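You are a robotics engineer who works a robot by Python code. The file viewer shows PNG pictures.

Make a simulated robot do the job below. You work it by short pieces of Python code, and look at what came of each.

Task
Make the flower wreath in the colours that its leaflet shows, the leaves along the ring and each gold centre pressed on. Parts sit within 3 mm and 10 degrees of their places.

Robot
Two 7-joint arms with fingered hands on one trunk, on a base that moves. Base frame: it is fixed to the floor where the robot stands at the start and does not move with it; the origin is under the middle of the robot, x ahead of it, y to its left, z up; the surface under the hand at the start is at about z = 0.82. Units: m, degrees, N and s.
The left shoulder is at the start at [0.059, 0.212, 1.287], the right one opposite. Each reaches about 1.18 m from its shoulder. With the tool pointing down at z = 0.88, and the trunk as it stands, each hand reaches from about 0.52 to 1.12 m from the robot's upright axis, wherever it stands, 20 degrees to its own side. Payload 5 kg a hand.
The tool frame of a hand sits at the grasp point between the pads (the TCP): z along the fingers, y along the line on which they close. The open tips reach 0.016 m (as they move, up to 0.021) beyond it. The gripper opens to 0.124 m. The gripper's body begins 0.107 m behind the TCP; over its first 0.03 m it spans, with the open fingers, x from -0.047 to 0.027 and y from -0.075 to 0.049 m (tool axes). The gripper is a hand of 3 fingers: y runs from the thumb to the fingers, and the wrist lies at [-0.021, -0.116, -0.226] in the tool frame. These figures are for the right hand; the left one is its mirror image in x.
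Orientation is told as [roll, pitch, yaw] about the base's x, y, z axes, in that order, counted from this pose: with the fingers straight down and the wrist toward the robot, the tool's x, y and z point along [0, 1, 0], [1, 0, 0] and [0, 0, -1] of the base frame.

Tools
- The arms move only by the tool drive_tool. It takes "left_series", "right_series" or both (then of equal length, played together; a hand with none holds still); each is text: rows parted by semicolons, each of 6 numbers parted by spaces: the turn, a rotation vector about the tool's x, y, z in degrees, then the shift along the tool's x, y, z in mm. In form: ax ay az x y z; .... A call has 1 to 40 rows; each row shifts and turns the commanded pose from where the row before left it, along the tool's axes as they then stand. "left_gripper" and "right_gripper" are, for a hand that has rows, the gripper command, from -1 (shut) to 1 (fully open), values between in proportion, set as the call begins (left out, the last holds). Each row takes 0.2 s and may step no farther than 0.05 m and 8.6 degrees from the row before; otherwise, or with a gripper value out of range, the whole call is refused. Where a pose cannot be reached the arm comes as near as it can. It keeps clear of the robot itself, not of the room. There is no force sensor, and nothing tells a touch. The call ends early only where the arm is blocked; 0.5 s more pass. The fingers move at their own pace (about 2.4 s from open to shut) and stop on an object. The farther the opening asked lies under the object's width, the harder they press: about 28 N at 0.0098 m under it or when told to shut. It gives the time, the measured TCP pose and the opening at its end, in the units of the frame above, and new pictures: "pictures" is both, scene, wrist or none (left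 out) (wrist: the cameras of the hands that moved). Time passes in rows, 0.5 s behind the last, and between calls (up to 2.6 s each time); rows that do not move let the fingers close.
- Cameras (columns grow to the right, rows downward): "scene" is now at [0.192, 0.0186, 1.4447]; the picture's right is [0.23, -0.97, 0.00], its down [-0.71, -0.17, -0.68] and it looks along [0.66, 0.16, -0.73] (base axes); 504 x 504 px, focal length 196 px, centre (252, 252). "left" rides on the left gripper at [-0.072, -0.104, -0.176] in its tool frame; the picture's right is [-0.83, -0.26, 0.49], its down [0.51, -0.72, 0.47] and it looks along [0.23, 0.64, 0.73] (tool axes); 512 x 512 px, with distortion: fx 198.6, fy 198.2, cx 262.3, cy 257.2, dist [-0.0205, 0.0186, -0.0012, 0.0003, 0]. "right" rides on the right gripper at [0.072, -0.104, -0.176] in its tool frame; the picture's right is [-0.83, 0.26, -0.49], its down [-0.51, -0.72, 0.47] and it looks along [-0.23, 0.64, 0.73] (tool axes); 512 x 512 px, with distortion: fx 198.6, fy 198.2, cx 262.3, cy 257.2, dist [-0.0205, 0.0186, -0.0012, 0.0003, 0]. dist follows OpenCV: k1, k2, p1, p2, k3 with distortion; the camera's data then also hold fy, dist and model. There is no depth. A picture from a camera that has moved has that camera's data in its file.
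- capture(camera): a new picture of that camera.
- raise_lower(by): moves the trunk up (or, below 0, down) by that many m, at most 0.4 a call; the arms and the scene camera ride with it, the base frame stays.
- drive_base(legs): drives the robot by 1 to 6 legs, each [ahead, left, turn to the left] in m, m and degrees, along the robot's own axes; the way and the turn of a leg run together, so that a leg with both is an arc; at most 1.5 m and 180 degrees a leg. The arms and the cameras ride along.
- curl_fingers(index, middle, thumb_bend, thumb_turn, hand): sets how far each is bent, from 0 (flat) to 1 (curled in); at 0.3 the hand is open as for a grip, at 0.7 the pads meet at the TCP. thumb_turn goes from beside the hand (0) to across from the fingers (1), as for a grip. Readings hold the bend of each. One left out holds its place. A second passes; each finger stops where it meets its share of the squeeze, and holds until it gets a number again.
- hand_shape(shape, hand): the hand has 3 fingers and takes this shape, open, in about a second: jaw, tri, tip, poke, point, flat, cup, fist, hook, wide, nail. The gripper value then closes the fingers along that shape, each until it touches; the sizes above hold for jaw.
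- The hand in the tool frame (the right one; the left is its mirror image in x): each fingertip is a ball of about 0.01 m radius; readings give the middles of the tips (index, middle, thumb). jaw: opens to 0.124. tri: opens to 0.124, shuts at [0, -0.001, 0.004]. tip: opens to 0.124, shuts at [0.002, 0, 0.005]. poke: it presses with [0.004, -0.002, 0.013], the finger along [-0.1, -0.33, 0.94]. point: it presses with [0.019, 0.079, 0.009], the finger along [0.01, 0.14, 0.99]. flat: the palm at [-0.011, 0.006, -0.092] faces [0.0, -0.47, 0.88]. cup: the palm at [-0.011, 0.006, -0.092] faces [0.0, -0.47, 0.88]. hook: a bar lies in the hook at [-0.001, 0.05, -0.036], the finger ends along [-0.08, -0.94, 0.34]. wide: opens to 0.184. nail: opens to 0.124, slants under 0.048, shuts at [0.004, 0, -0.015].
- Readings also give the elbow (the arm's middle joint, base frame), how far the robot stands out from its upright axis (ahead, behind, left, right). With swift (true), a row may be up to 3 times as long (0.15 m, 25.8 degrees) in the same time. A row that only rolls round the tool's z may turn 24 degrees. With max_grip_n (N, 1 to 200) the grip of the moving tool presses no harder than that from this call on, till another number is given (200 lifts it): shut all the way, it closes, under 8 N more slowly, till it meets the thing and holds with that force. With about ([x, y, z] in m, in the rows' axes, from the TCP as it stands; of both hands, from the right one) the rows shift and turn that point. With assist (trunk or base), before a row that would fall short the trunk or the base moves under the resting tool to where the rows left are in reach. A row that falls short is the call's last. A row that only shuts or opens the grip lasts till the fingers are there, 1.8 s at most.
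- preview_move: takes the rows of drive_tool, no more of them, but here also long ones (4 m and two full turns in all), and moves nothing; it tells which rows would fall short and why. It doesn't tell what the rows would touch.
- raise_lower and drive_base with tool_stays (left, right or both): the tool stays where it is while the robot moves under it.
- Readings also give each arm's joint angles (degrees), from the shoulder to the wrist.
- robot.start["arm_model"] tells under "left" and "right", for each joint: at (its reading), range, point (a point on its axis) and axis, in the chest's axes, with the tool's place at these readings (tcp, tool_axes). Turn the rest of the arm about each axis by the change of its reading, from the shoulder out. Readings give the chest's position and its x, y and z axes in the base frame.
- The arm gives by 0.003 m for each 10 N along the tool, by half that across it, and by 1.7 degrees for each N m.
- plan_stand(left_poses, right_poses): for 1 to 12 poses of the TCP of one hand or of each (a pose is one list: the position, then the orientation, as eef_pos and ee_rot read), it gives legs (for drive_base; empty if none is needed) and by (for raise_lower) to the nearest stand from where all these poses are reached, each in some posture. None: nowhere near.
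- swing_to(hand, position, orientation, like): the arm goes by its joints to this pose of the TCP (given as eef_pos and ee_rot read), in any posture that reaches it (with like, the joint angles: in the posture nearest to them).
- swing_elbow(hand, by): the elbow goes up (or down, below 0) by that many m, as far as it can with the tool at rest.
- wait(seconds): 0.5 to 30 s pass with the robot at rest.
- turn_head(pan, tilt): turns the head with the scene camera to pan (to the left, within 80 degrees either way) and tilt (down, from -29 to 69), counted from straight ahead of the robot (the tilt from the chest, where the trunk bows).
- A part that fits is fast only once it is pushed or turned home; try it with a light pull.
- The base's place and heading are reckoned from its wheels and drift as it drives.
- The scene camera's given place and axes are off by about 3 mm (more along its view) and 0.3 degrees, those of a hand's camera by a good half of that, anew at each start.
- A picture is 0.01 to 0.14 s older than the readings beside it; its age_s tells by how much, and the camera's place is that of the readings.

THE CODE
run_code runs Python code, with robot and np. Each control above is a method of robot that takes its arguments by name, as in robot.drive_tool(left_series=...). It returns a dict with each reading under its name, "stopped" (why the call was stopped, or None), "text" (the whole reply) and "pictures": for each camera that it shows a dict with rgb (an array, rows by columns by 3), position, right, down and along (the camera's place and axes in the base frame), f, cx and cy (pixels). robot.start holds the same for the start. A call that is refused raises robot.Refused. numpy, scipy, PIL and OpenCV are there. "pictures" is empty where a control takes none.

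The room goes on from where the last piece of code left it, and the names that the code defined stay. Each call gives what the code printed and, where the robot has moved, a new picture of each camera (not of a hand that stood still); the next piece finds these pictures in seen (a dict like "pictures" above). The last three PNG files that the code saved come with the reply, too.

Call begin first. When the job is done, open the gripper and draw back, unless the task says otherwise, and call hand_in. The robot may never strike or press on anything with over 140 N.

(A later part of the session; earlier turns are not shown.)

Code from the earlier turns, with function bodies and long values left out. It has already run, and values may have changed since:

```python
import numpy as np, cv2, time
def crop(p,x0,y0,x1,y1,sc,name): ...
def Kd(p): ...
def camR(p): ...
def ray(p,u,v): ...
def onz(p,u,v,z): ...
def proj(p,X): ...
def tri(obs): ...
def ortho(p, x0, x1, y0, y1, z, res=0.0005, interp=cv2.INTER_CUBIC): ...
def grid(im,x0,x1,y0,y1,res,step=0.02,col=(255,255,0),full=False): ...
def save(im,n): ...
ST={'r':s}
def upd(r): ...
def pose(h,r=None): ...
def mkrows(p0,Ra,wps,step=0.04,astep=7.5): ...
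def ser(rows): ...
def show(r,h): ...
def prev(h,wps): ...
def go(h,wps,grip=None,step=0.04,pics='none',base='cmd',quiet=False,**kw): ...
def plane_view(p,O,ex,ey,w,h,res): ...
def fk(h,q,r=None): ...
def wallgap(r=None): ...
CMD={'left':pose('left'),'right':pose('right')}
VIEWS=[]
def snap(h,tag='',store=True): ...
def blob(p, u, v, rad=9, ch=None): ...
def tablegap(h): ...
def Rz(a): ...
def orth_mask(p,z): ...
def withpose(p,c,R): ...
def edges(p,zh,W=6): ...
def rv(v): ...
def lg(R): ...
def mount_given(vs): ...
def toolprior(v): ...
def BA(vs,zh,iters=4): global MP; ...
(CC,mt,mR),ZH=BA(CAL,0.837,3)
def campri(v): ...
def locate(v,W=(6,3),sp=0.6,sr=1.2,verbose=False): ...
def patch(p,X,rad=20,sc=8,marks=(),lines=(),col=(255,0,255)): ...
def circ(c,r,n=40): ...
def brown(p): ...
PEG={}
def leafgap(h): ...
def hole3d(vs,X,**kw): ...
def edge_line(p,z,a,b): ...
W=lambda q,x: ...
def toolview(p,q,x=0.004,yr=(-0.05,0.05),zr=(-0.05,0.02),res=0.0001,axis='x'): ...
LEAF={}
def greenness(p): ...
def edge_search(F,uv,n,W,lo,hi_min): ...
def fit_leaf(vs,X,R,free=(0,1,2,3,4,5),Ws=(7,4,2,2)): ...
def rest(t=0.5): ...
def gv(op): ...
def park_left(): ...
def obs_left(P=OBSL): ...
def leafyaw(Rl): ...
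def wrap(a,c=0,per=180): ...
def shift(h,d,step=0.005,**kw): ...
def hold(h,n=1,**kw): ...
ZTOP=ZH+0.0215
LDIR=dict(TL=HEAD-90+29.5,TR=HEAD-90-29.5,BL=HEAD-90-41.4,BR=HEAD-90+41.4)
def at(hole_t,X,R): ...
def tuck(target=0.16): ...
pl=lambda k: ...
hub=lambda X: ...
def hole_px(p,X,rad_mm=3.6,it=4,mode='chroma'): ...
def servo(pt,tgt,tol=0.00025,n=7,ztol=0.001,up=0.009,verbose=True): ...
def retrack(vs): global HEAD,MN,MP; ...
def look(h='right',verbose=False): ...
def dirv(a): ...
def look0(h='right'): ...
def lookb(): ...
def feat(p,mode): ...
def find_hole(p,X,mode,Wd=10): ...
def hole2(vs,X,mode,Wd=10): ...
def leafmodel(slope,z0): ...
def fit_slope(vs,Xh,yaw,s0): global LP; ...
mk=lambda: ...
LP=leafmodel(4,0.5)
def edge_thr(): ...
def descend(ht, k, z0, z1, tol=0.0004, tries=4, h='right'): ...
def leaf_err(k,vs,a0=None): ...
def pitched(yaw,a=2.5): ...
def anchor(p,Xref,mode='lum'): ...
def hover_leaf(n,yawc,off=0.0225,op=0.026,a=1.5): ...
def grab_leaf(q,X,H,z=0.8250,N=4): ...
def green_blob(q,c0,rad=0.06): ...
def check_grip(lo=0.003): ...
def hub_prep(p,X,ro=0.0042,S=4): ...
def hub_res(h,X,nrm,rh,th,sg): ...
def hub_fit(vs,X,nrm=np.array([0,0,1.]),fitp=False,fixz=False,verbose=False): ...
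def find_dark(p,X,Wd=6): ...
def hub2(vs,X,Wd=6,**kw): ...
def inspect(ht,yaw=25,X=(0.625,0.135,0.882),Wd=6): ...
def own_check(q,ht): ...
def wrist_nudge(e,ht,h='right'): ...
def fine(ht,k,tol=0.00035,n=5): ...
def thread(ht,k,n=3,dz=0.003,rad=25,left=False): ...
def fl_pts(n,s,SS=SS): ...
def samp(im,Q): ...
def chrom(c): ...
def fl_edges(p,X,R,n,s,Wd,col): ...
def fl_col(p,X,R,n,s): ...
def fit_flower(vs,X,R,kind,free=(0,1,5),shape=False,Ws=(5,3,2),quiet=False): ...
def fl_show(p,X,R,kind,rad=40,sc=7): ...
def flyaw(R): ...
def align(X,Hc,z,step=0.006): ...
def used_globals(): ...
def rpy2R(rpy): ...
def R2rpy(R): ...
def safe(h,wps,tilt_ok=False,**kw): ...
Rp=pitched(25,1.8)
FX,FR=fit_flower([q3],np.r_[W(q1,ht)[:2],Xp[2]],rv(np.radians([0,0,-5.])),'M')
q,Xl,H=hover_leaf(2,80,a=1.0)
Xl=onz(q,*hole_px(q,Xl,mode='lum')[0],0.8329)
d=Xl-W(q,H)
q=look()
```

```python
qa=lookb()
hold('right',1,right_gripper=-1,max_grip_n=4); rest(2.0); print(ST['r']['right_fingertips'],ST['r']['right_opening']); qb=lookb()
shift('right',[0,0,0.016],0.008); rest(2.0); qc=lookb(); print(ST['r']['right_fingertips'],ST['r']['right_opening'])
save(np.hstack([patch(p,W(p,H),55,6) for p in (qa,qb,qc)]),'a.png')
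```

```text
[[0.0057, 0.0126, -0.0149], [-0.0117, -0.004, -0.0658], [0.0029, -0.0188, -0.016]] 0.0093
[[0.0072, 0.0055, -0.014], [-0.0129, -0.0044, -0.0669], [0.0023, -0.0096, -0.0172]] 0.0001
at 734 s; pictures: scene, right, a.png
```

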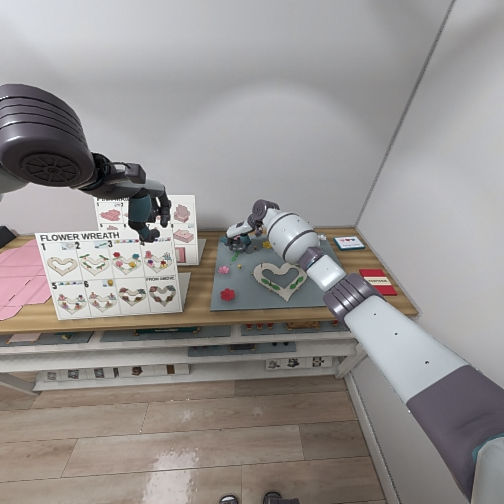

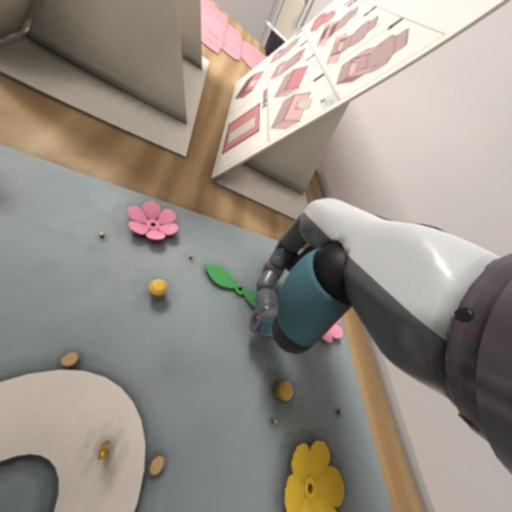

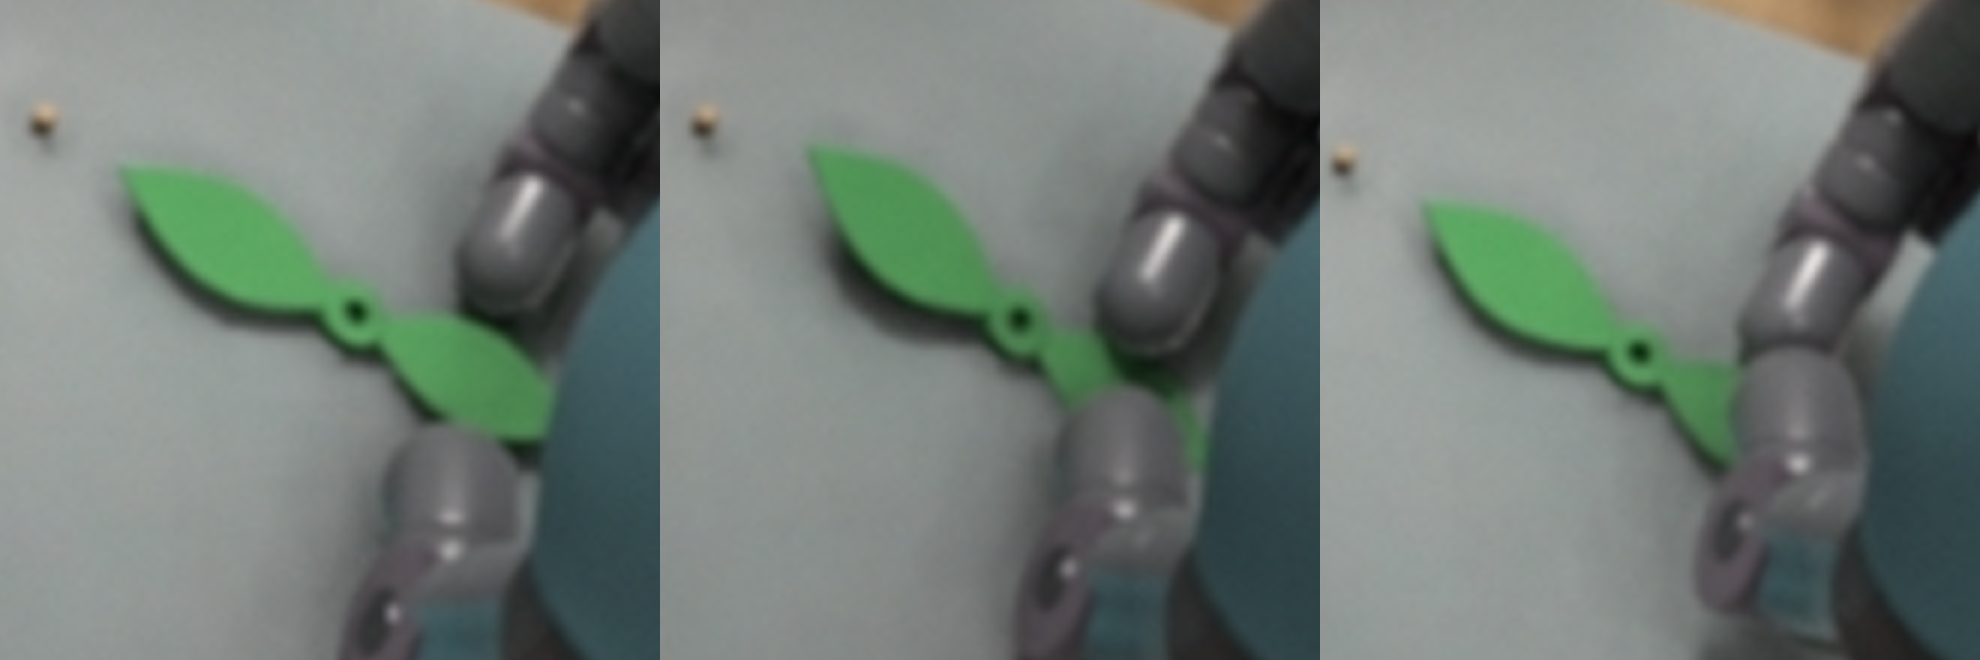

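```python
def tips(): 
    f=np.array(ST['r']['right_fingertips']); return f[[0,2]]*1000
def touch_down(zmin=0.8205,step=0.0007,extra=1):
    f0=tips(); first=None
    while CMD['right'][0][2]>zmin:
        shift('right',[0,0,-step],0.002); rest(); d=np.linalg.norm(tips()-f0,axis=1)
        print('cmd %.1f read %.1f'%(CMD['right'][0][2]*1000,ST['r']['right_eef_pos'][2]*1000),(tips()-f0).round(1).tolist())
        if d.max()>0.2:
            if first is None: first=0
            else: first+=1
            if d.min()>0.2 or first>=extra: break
hold('right',1,right_gripper=gv(0.028)); rest(0.5)
q=lookb(); LEAF[2]=fit_leaf([q],LEAF[2][0],rv(np.radians([0,0,-5.]))@LEAF[2][1],free=(0,1,5))
q,Xl,H=hover_leaf(2,72,off=0.023,op=0.028,a=3.0)
H=H+[0,-0.002,0]
d=Xl-W(q,H); shift('right',[d[0],d[1],0.838-q['TP'][2]],0.006); rest()
q=lookb(); Xl=onz(q,*hole_px(q,Xl,mode='lum')[0],0.8329); d=Xl-W(q,H); shift('right',[d[0],d[1],0.828-CMD['right'][0][2]],0.002); rest()
touch_down(); qa=lookb(); print(ST['r']['right_ee_rot'],(qa['TR'].T@(onz(qa,*hole_px(qa,Xl,mode='lum')[0],0.8329)-qa['TP'])*1000).round(1))
hold('right',1,right_gripper=-1,max_grip_n=6); rest(2.0); print(ST['r']['right_fingertips'],ST['r']['right_opening']); qb=lookb()
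save(np.hstack([patch(p,W(p,H),50,8) for p in (qa,qb)]),'a.png')
```

```text
leaf [746.59 370.37 833.  ] rpy [  0.    0.  -16.7] [70] 0.08
right at [0.7705, 0.3598, 0.8977] [0.0, -3.1, 73.3] op 0.0286 j [77.6, 13.1, -40.8, 64.0, 64.9, -71.3, -38.3] gaps 0.245 0.128 0.132
leaf [746.02 369.7  833.  ] rpy [  0.    0.  -17.1] [84] 0.09
right at [0.7709, 0.3594, 0.85] [0.1, -3.3, 73.2] op 0.0286 j [75.4, 12.2, -40.9, 61.0, 64.6, -68.3, -41.5] gaps 0.253 0.109 0.131
leaf [746.54 370.21 833.  ] rpy [  0.    0.  -17.2] [68] 0.07
hole-outline [-0.2  0.1 -0.1]
hub in tool [26.2  2.  17.8] want [27.8  1.   0. ]
cmd 827.3 read 825.9 [[0.0, 0.0, 0.0], [0.0, 0.0, 0.0]]
cmd 826.6 read 824.5 [[0.0, 0.0, 0.0], [0.0, 0.0, 0.0]]
cmd 825.9 read 824.5 [[0.0, 0.0, 0.0], [0.0, 0.0, 0.0]]
cmd 825.2 read 823.8 [[0.0, 0.0, 0.0], [0.0, 0.0, 0.0]]
cmd 824.5 read 823.7 [[0.0, 0.0, 0.0], [0.0, 0.0, 0.0]]
cmd 823.8 read 823.9 [[0.0, 0.0, 0.0], [0.1, 0.6, 0.4]]
cmd 823.1 read 823.9 [[0.0, 0.0, 0.0], [0.1, 0.6, 0.4]]
[0.0, -3.0, 73.4] [28.5 -2.7 -8.9]
[[0.0059, 0.012, -0.015], [-0.0124, -0.004, -0.0678], [0.0023, -0.0178, -0.0168]] 0.0076
at 753 s; pictures: scene, right, a.png
```

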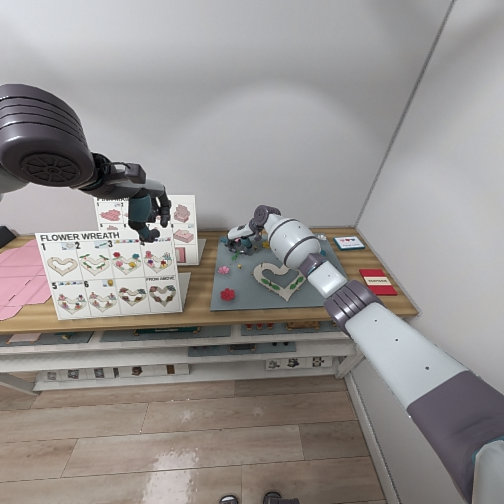

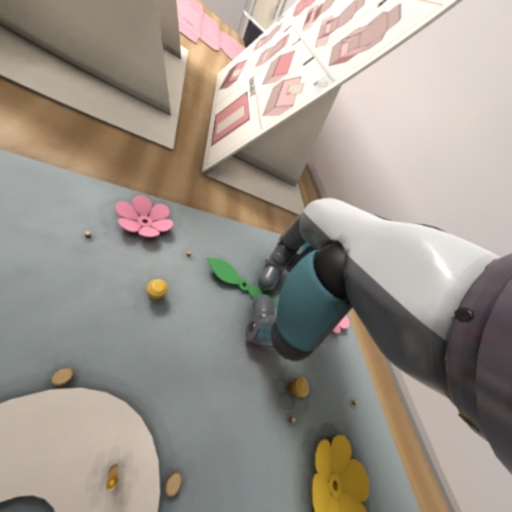

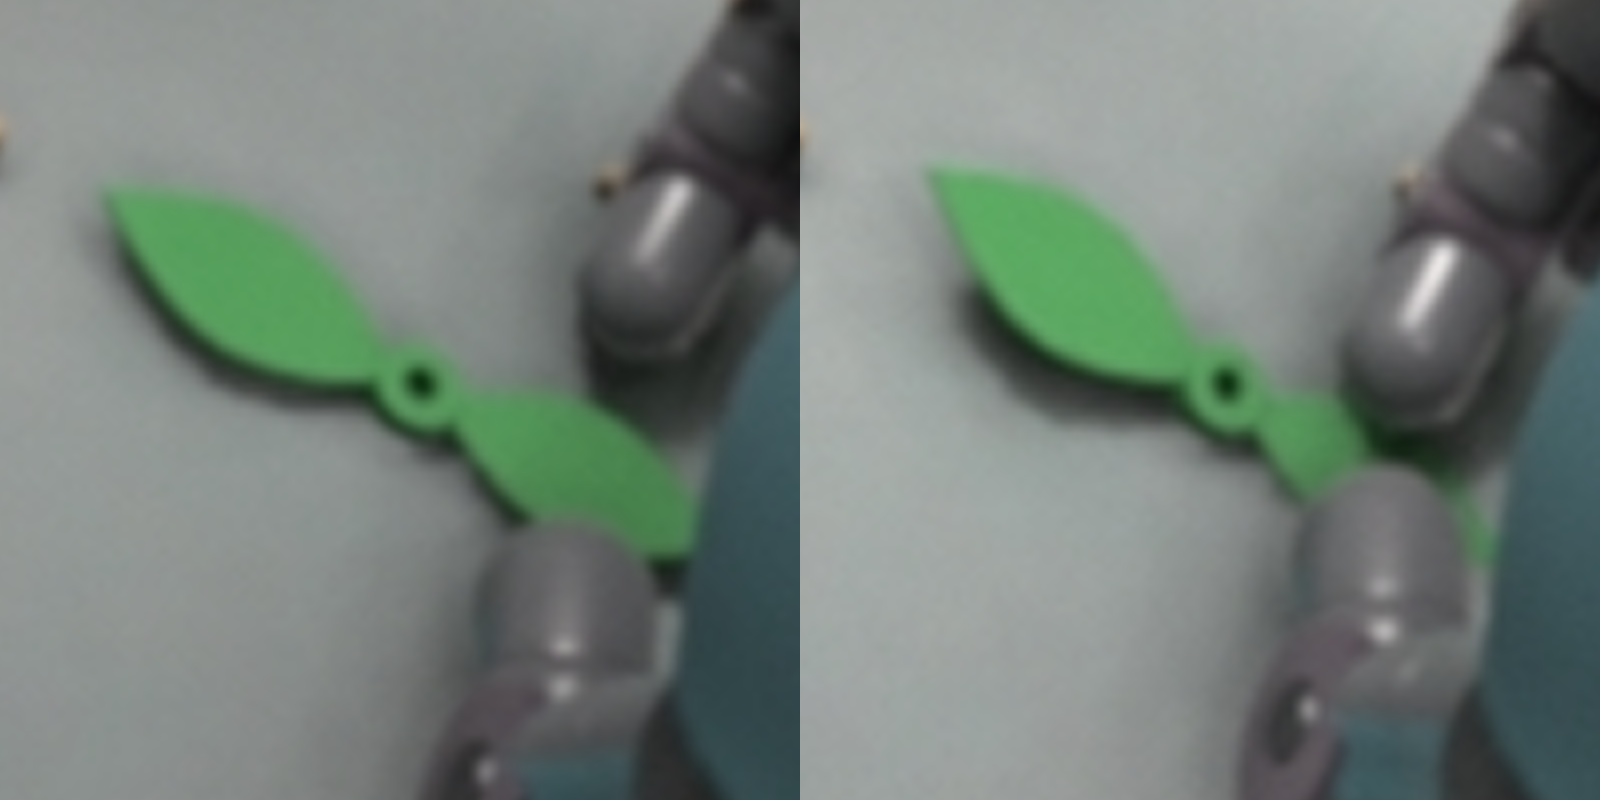

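```python
shift('right',[0,0,0.016],0.008); rest(2.0); qc=lookb(); print(ST['r']['right_fingertips'],ST['r']['right_opening'])
save(np.hstack([patch(p,W(p,H),50,8) for p in (qb,qc)]),'a.png')
```

```text
[[0.0059, 0.012, -0.015], [-0.0124, -0.004, -0.0678], [0.0023, -0.0178, -0.0168]] 0.0071
at 756 s; pictures: scene, right, a.png
```

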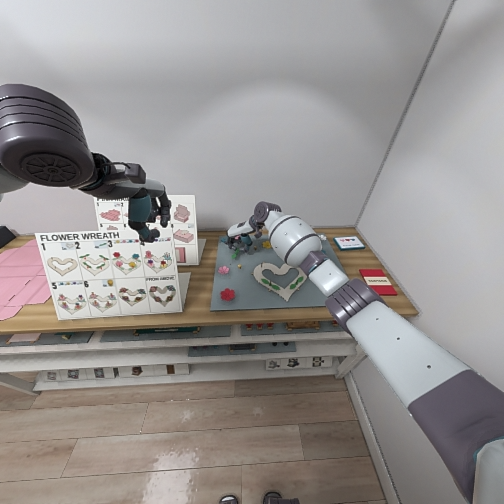

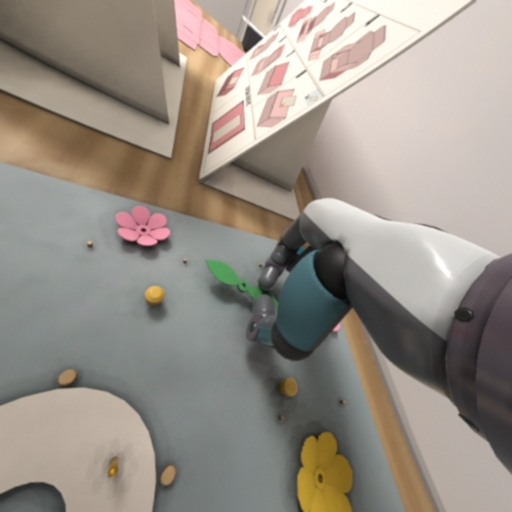

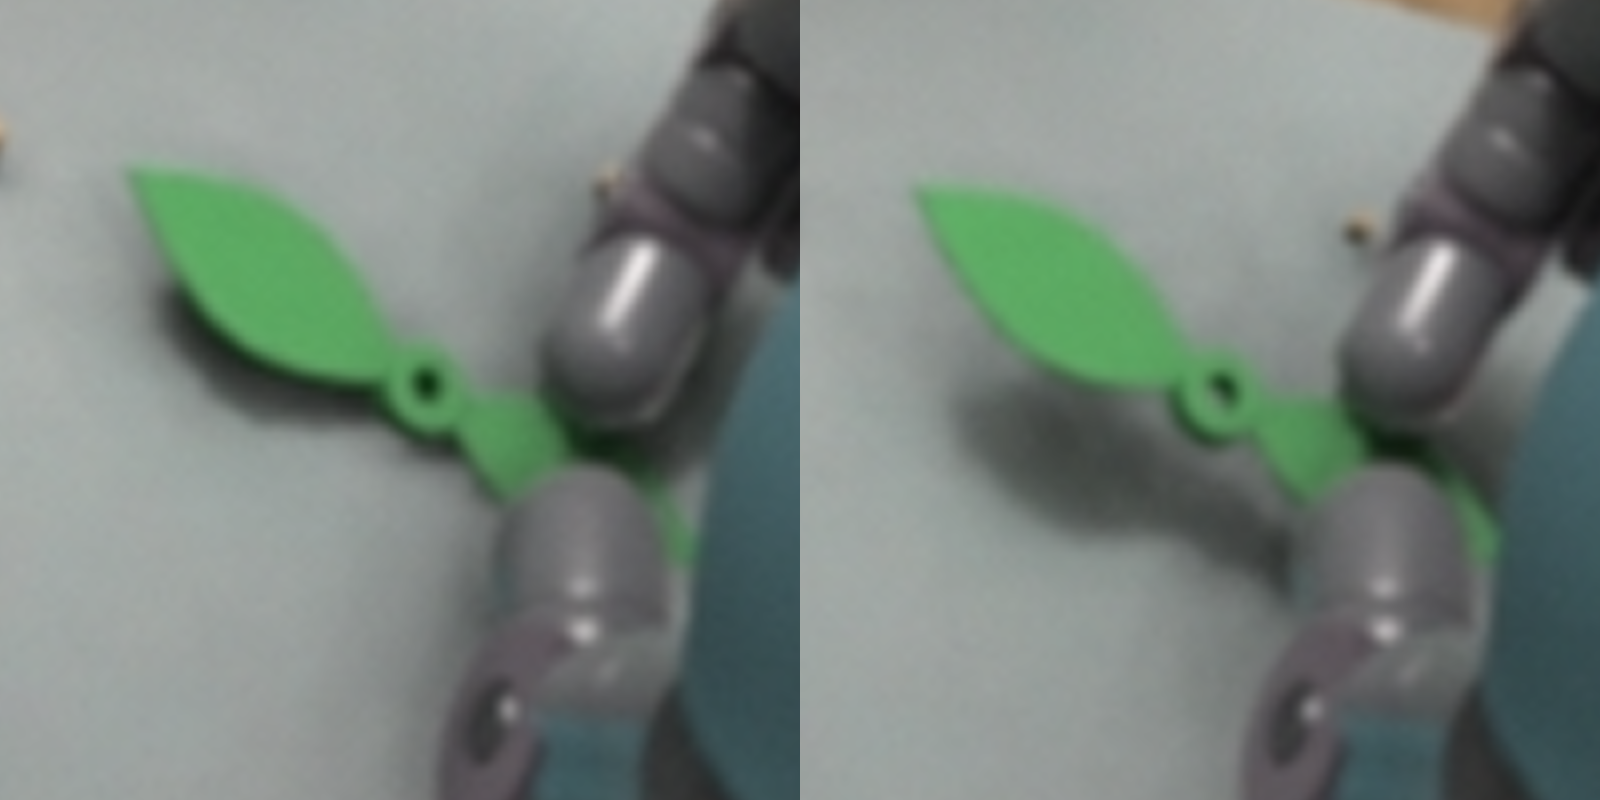

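```python
Xl=hub_fit([qc],onz(qc,*hole_px(qc,W(qc,[0.0285,-0.001,-0.008]),mode='lum')[0],W(qc,[0.0285,-0.001,-0.008])[2]),fixz=True)
ht=qc['TR'].T@(Xl-qc['TP']); print(ht*1000)
safe('right',[(np.r_[CMD['right'][0][:2],0.885],CMD['right'][1],0.012),([0.70,0.24,0.89],[0,0,45],0.025),([0.63,0.12,0.885],[0,0,25],0.025)]); check_grip()
obs_left()
ht,q,l,Xh=inspect(ht); print(ST['r']['right_opening'])
Xf,Rf=fit_leaf([q,l],Xh,rv(np.radians([0,0,25-90-3.])),free=(3,4,5))
print('in-hand yaw',wrap(leafyaw(Rf)+90,25)-R2rpy(q['TR'])[2],R2rpy(q['TR']))
save(np.hstack([patch(p,Xh,60,6,marks=[Xh],lines=[Xf+LP@Rf.T]) for p in (q,l)]),'a.png')
```

```text
[27.86927161 -3.08648696 -8.11802774]
tuck 0.097 -> 0.142
tuck 0.091 -> 0.167
right at [0.6287, 0.1189, 0.8836] [0.3, 0.1, 25.0] op 0.007 j [43.4, 20.9, -10.6, 110.8, 27.4, -88.5, 2.4] gaps 0.167 0.107 0.341
left at [0.6371, 0.2816, 0.9] [0.3, 0.0, -24.7] op 0.0233 j [104.3, 31.7, -98.9, 101.0, 51.2, -52.1, 51.8] gaps 0.172 0.199 0.059
hub [626.83 133.59 880.45] rms 1.1  [[-71.0, -14.0, 90.0], [-41.0, -12.0, 72.0]]
hole in tool [27.65 -2.99 -7.38]
hub [626.86 133.64 880.4 ] rms 1.2  [[-69.0, -14.0, 86.0], [-39.0, -9.0, 68.0]]
hole in tool [27.68 -2.95 -7.33]
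0.007
leaf [626.86 133.64 880.4 ] rpy [ -3.6   5.9 -64. ] [60, 64] 0.2
in-hand yaw 1.1091656188498007 [ 0.08049612 -0.11273662 24.86285132]
at 771 s; pictures: scene, right, left, a.png
```

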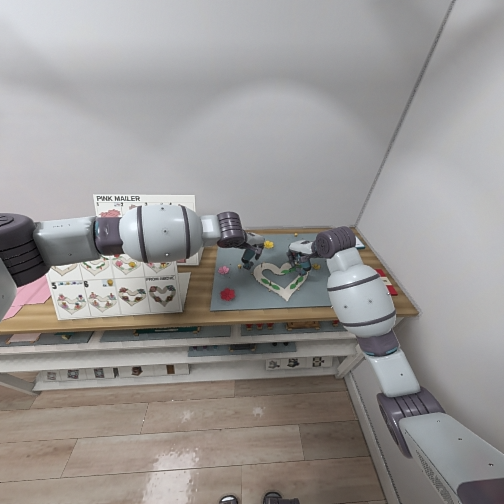

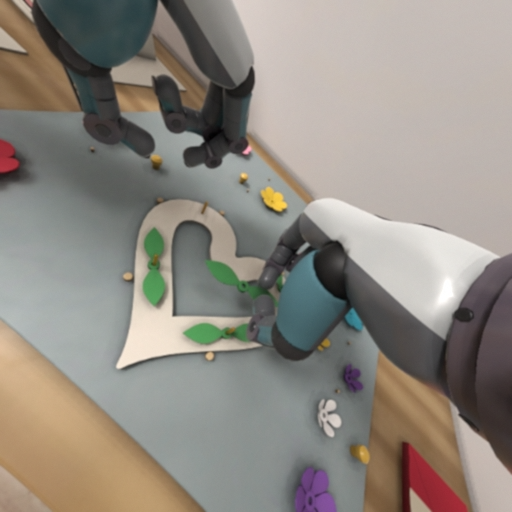

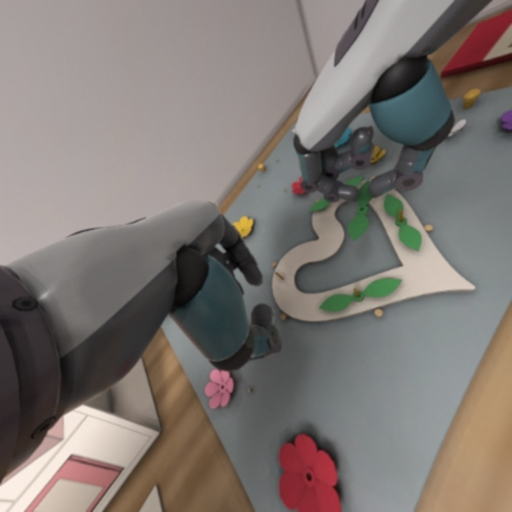

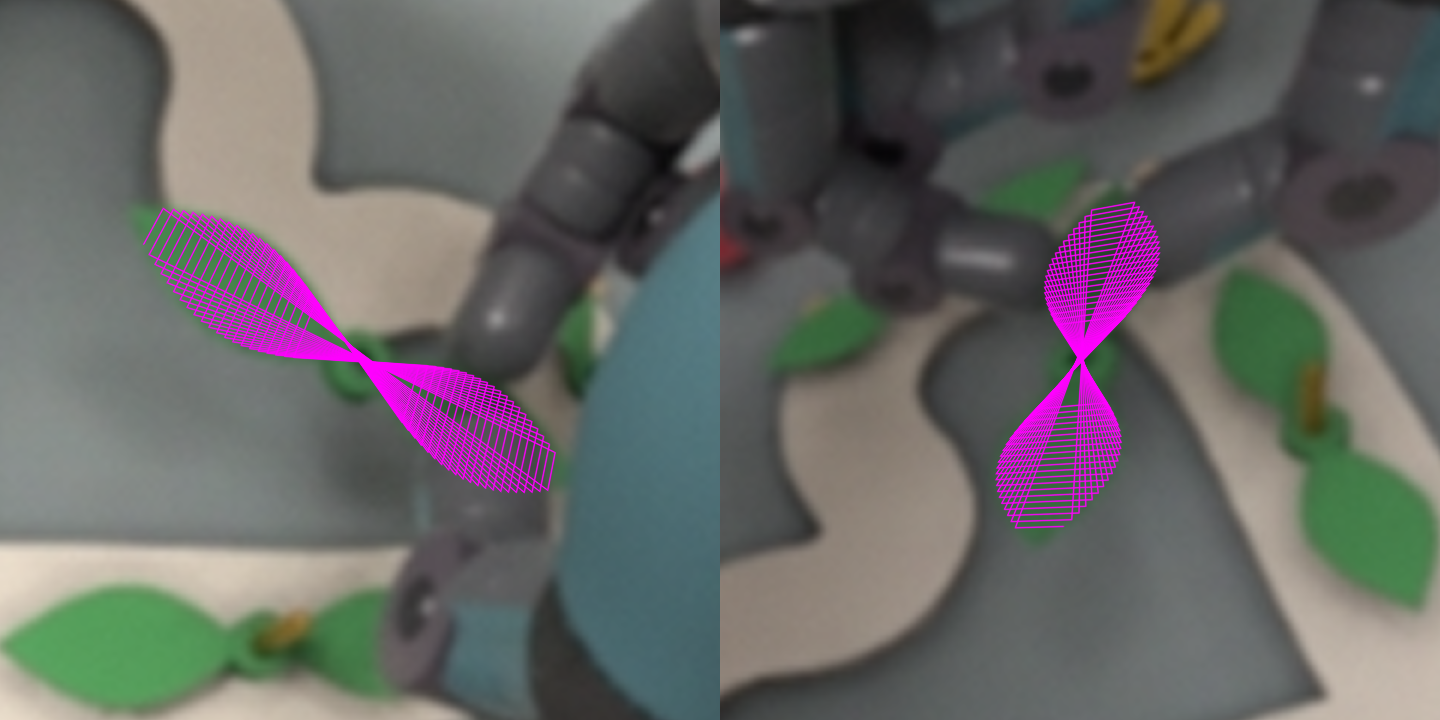

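```python
nt=q['TR'].T@Rf[:,2]; hb=ht-0.002*nt; print(nt,hb*1000)
park_left(); check_grip()
k='TL'; R=pitched(wrap(LDIR[k]+90-1.1,30),2.5); print(R2rpy(R),PEG[k])
safe('right',[(at(hb,np.r_[PEG[k][:2],ZTOP+0.022],R),R,0.025)]); rest(0.6)
q,ok=descend(hb,k,ZTOP+0.014,ZTOP+0.003); own_check(q,ht)
q,e=fine(hb,k); own_check(q,ht); print(ST['r']['right_opening'])
save(patch(q,W(q,ht),40,10,marks=[W(q,ht),np.r_[PEG[k][:2],ZH]]),'a.png')
```

```text
[-0.10049673  0.06639146 -0.99271979] [27.86430071 -3.0990786  -5.37088278]
left at [0.4575, 0.4991, 1.1708] [-0.3, -0.2, 0.1] op 0.0233 j [125.8, 65.1, -88.4, 133.3, 70.4, -78.3, 63.7] gaps 0.171 0.469 0.13
[ 3.18055468e-15 -2.50000000e+00  3.66906675e+01] [0.67987799 0.24819994 0.83514145]
right at [0.6979, 0.226, 0.8748] [-0.1, -2.7, 36.5] op 0.0068 j [52.7, 14.4, -18.1, 96.5, 29.2, -80.7, -6.4] gaps 0.226 0.072 0.246
[[0.7, -0.0, 34.8], [-0.4, -0.0, 32.7], [-0.3, 0.0, 30.5], [-0.2, 0.1, 28.3], [-0.3, -0.4, 25.9], [-0.3, -0.3, 24.8]]
[[1.2, -0.0, 30.9], [0.2, -0.1, 28.7], [0.1, 1.0, 26.5], [-0.5, 0.4, 25.1]]
[[0.2, -0.6, 30.5], [0.2, -0.6, 28.5], [0.2, -0.6, 26.2], [-0.9, 0.3, 24.2]]
[[-0.2, 0.6, 30.4], [0.9, -0.3, 28.3], [-0.3, -0.4, 27.0], [-0.3, 0.2, 25.5], [0.6, 0.2, 24.1]]
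  hole seen vs. model, mm [0.2  0.21 0.  ]
fine [[0.6, 0.23, 24.07], [-0.33, 0.18, 24.17], [0.26, 0.13, 24.07]]
  hole seen vs. model, mm [0.26 0.06 0.  ]
0.0068
at 806 s; pictures: scene, right, left, a.png
```

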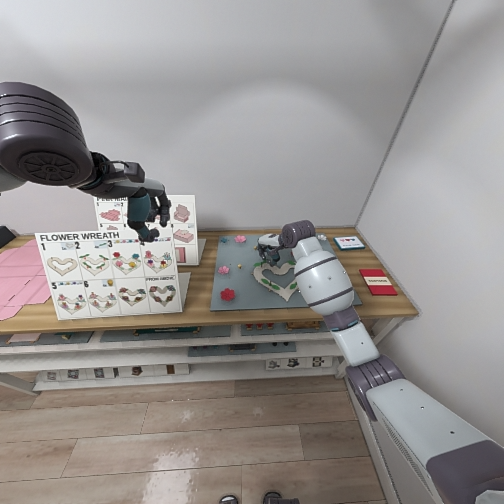

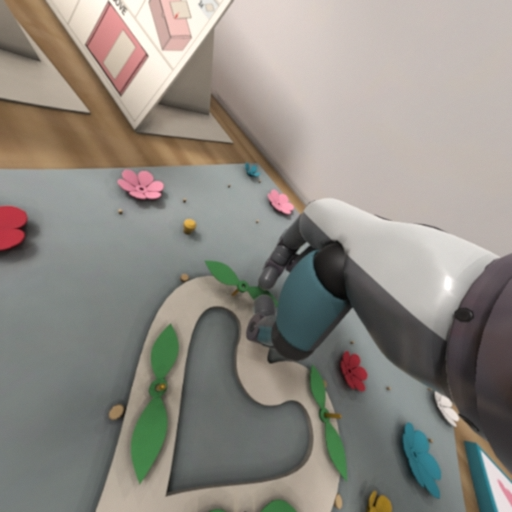

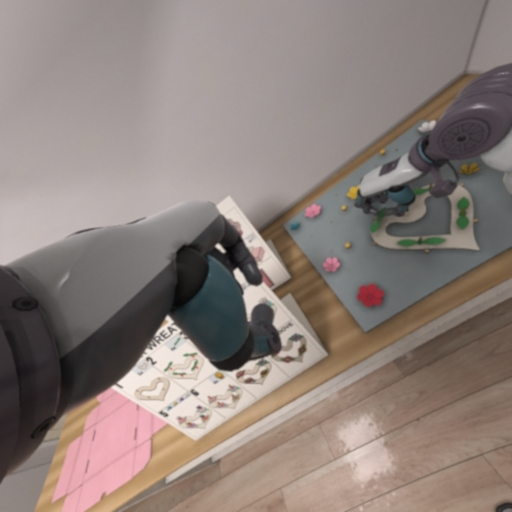

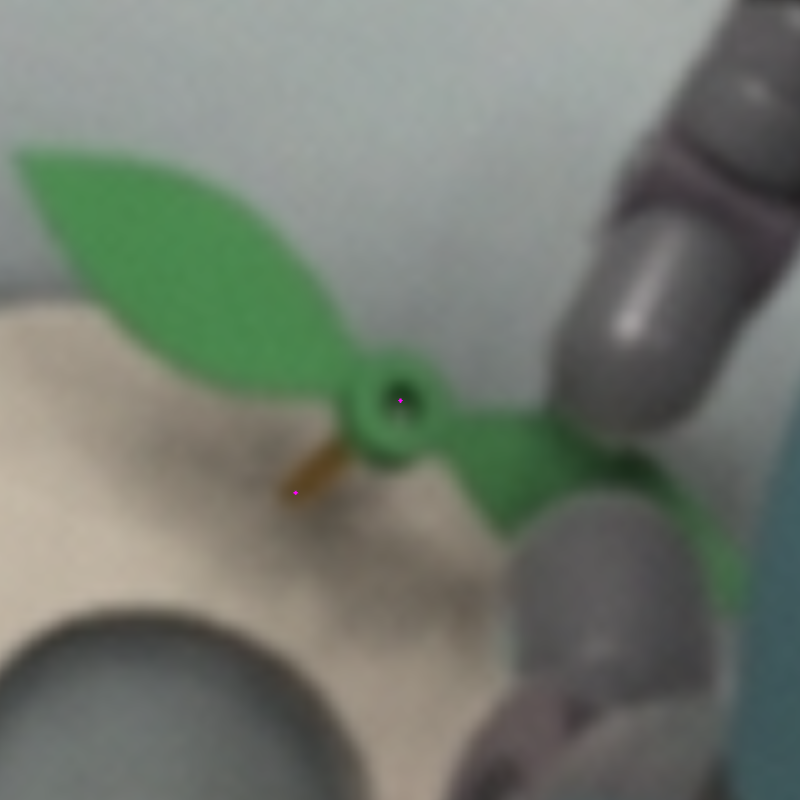

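```python
q=thread(ht,k)
```

```text
[-0.1   0.65 22.99] 0.0068
[-0.15  0.55 19.83] 0.0068
[-0.1   0.54 17.44] 0.0068
at 810 s; pictures: scene, right, a.png
```

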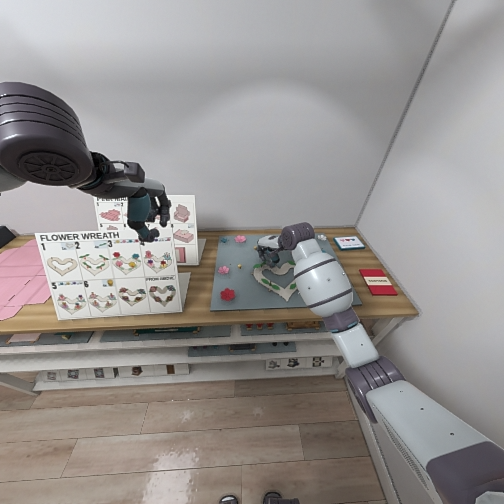

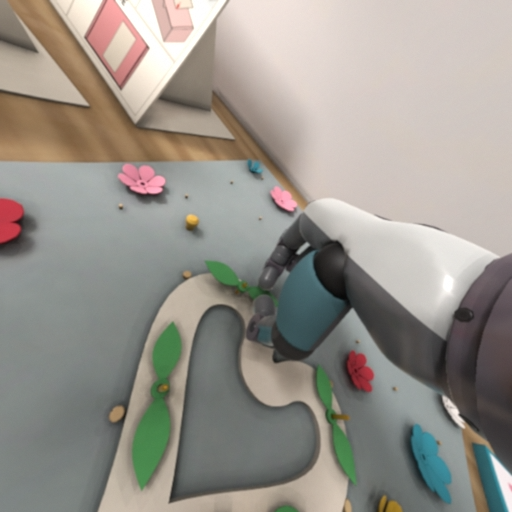

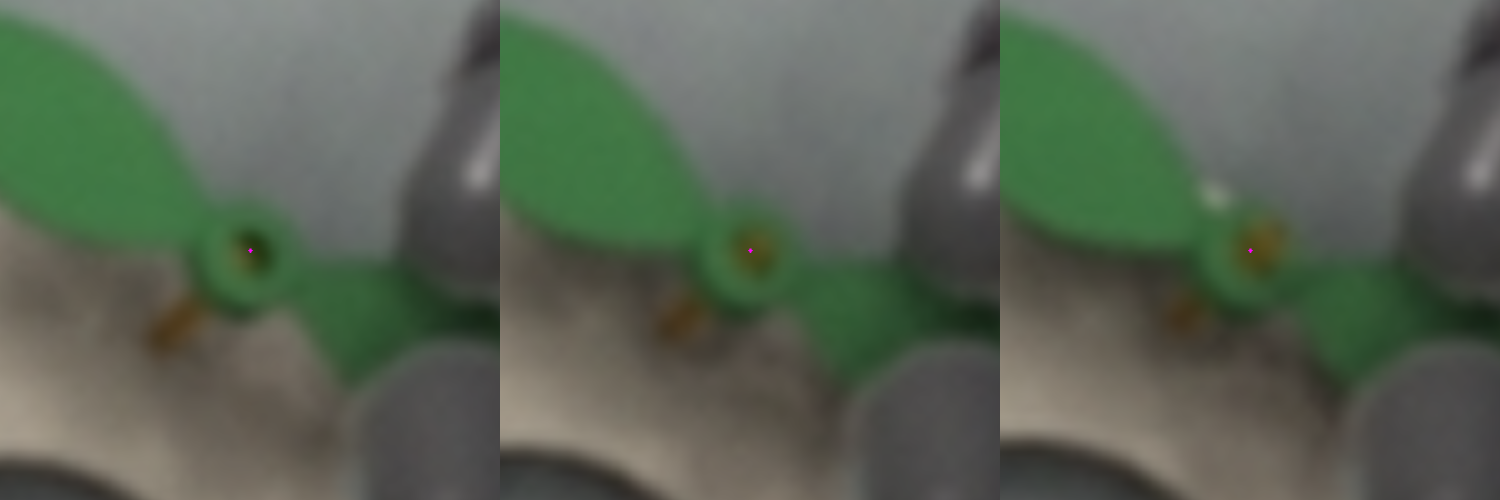

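```python
for i in range(6):
    q=look(); X=W(q,ht); dz=max(-0.004,0.8322-q['TP'][2]); e=PEG[k][:2]-X[:2]
    if dz>-0.0006: break
    shift('right',np.r_[0.5*e,dz],0.002); rest()
print(q['TP'],(W(q,ht)-PEG[k])*1000,ST['r']['right_opening'],tips()); q1=q
hold('right',1,right_gripper=gv(0.026)); rest(1.0); q2=look()
print(leaf_err(k,[q2]))
save(np.hstack([patch(p,PEG[k],55,7) for p in (q1,q2)]),'a.png')
```

```text
!! fit right 200 0.15 [-0.1 -1.  -0.6  0.8 -0.4  0.5]
  !! fit right 194 0.13 [ 1.1 -0.4  0.3  0.5 -0.2  0.7]
[0.69924655 0.228107   0.83272217] [0.25755137 0.18184401 4.78316941] 0.0068 [[  6.1  11.2 -14. ]
 [  1.8 -18.  -17.1]]
  !! fit right 187 0.16 [ 0.8 -0.4  0.4  0.3 -0.1  1.6]
leaf [680.7  248.45 838.14] rpy [  0.    0.  -53.6] [73] 0.15
  leaf TL angle error -1.4 offset [0.8 0.3 3. ]
-1.410051547432147
at 816 s; pictures: scene, right, a.png
```

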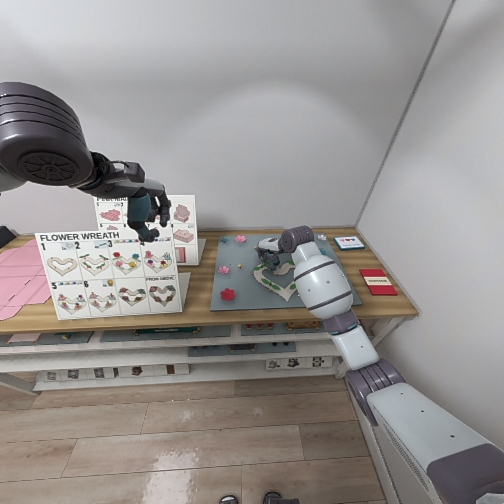

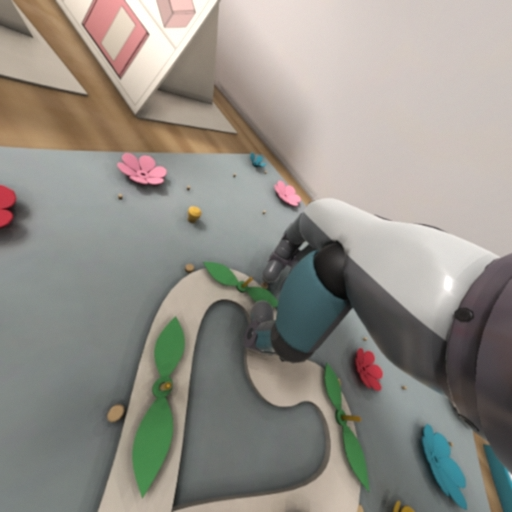

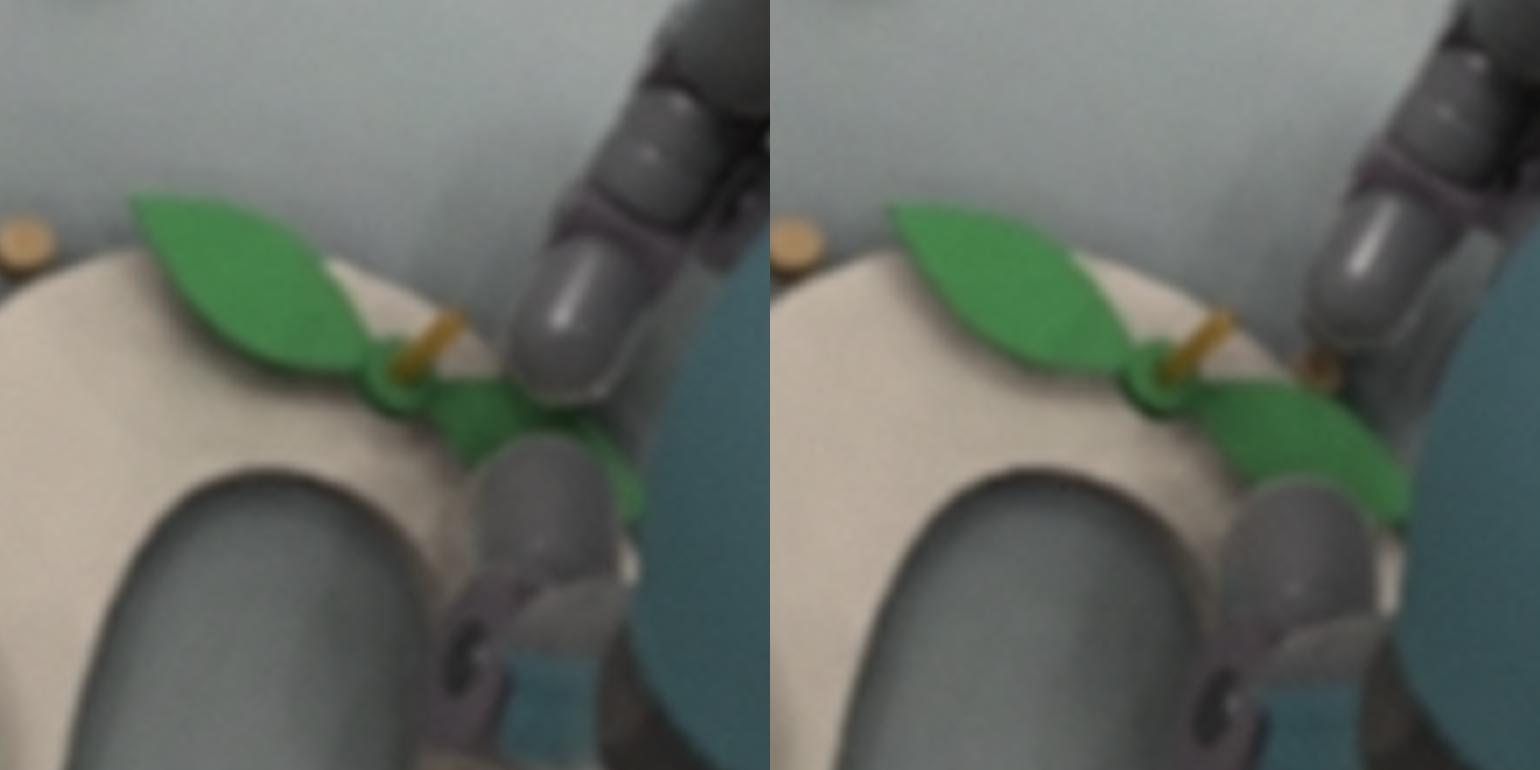

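```python
shift('right',[0,0,0.012],0.004); safe('right',[(CMD['right'][0]+[0,0,0.04],R,0.02),([0.66,0.07,0.93],[0,0,25])]); obs_left(([0.62,0.32,0.94],[0,0,-25])); rest(0.6)
q=look(verbose=True); l=look('left',verbose=True)
for kk in PEG: leaf_err(kk,[q,l])
save(np.hstack([ortho(p,0.50,0.77,0.03,0.32,ZH+0.002,res=0.0004) for p in (q,l)]),'a.png')
```

```text
right at [0.6566, 0.0688, 0.9293] [0.0, -0.1, 24.8] op 0.0245 j [47.9, 23.9, -6.9, 108.7, 32.3, -91.5, -0.4] gaps 0.143 0.122 0.393
left at [0.6195, 0.3201, 0.9406] [0.2, 0.1, -25.0] op 0.0233 j [107.5, 37.4, -97.9, 106.3, 55.2, -53.3, 49.0] gaps 0.14 0.24 0.066
locate right 262 0.068 [ 0.7  1.   0.5  0.2 -0.4  1.9] TCP [657.72  69.85 929.91]
locate left 274 0.054 [ 1.   0.8 -0.2  0.4 -0.3  1.9] TCP [620.37 321.15 940.09]
leaf [680.05 248.23 839.17] rpy [ -3.5   1.4 -52.8] [84, 84] 0.11
  leaf TL angle error -0.6 offset [0.2 0.  4. ]
leaf [701.46  96.83 839.21] rpy [  -3.6   -0.7 -114.2] [84, 84] 0.06
  leaf TR angle error -3.0 offset [-0.6  0.3  4.1]
leaf [585.66 210.71 839.02] rpy [  -6.6   -1.3 -122.9] [84, 84] 0.18
  leaf BL angle error 0.2 offset [-0.1  0.4  3.9]
leaf [600.74 105.72 838.77] rpy [  5.4   1.4 -41.4] [84, 81] 0.24
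  leaf BR angle error -1.1 offset [ 0.  -0.7  3.6]
at 826 s; pictures: scene, right, left, a.png
```

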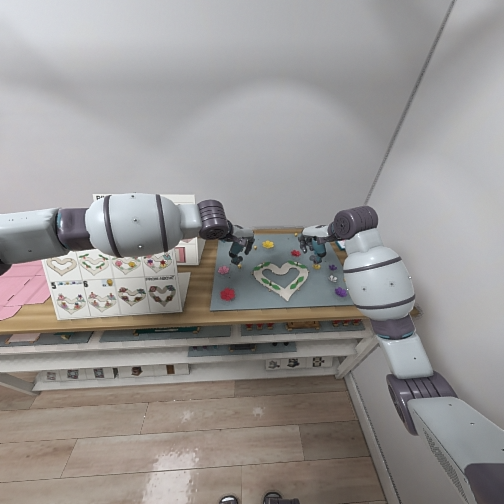

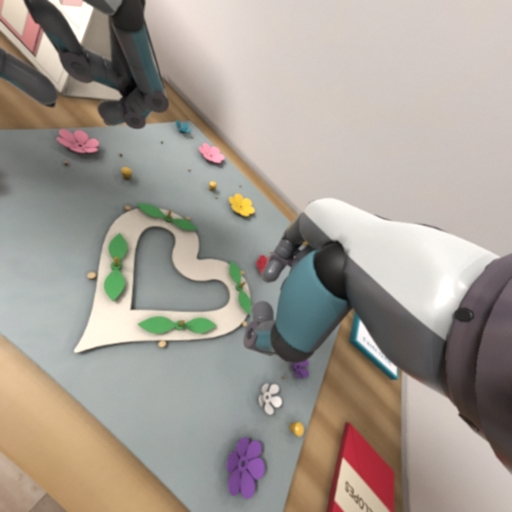

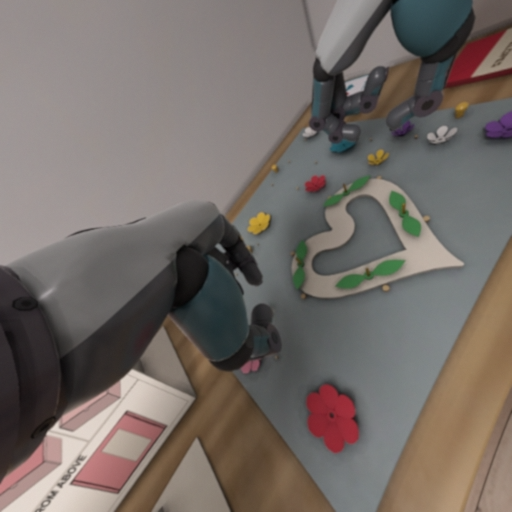

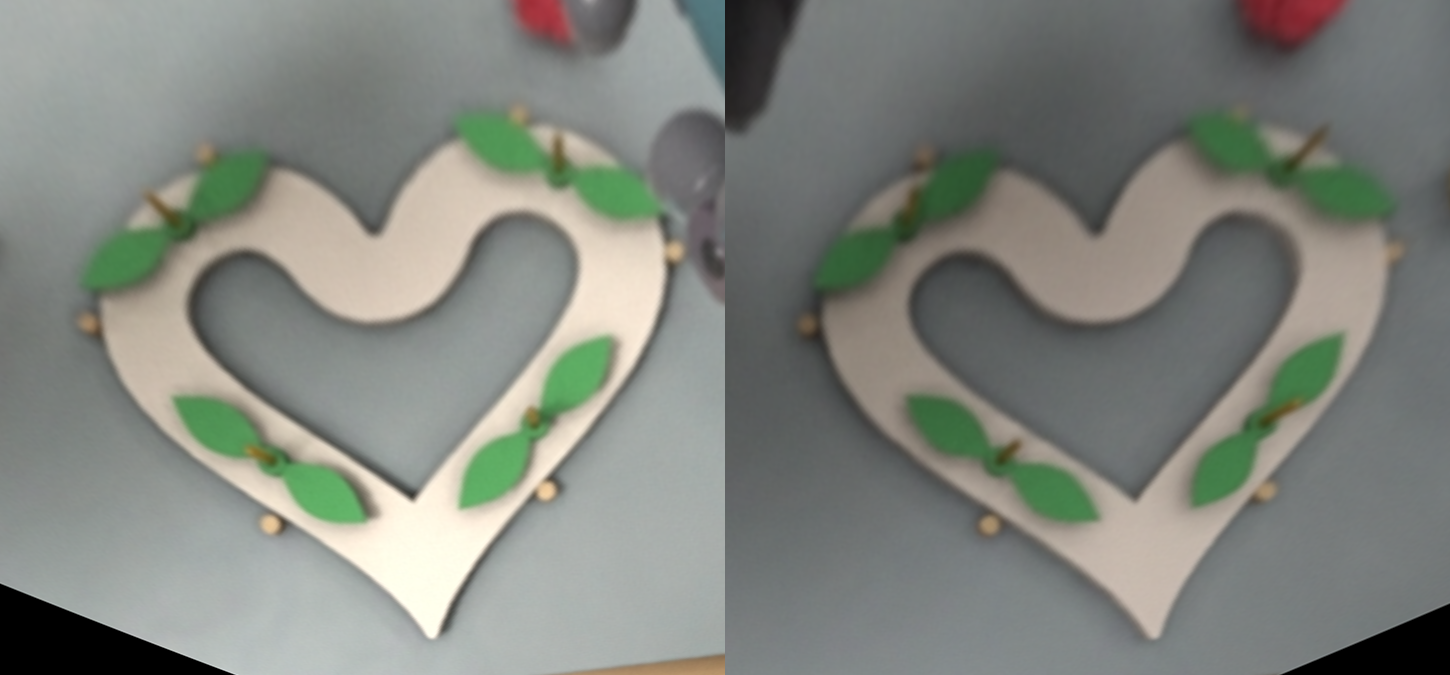

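```python
print(len(VIEWS))
def seen_ok(p,X,m=40):
    if ((X-p['position'])@np.array(p['along']))<0.05: return False
    u,v=proj(p,X)[0]; return m<u<512-m and m<v<512-m
GV=[]
for v in VIEWS[-130:]:
    if v.get('h') not in ('left','right'): continue
    if GV and min(np.linalg.norm(np.array(v['position'])-g['position']) for g in GV)<0.025: continue
    qq=locate(v)
    if qq['n']>110 and qq['med']<0.12: GV.append(qq)
print([(g['h'],g['n'],np.round(g['position'],2).tolist()) for g in GV])
P0={'Lred':(0.5248,0.370),'Lpink':(0.859,0.361),'Lyellow':(0.828,0.223),'Lteal':(0.789,-0.018),'Mpink':(0.644,0.407),'Mred':(0.7735,0.095),'Mwhite':(0.9035,-0.051),'Mpurple':(0.565,-0.055),'Steal':(0.835,0.437),'Syellow':(0.695,0.0135),'Spurple':(0.694,-0.055),'Swhite':(0.630,-0.039)}
rows=[]
for nm in ['Lred','Lyellow','Lteal','Mpurple','Swhite','Syellow']:
    X=np.r_[P0[nm],0.835]
    rows.append(np.hstack([ortho(g,X[0]-0.04,X[0]+0.04,X[1]-0.04,X[1]+0.04,0.838,res=0.0005)[:160,:160] for g in GV]))
save(np.vstack(rows),'a.png')
```

```text
368
[('right', 177, [0.53, 0.31, 1.04]), ('right', 174, [0.53, 0.31, 1.01]), ('right', 194, [0.57, 0.28, 1.1]), ('right', 120, [0.62, 0.29, 1.07]), ('right', 154, [0.52, 0.42, 1.01]), ('right', 230, [0.52, 0.13, 1.05]), ('left', 274, [0.52, 0.26, 1.07]), ('right', 232, [0.56, 0.22, 1.04]), ('right', 210, [0.56, 0.22, 1.02]), ('right', 262, [0.53, 0.09, 1.11]), ('left', 274, [0.5, 0.3, 1.11])]
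at 826 s; pictures: a.png
```

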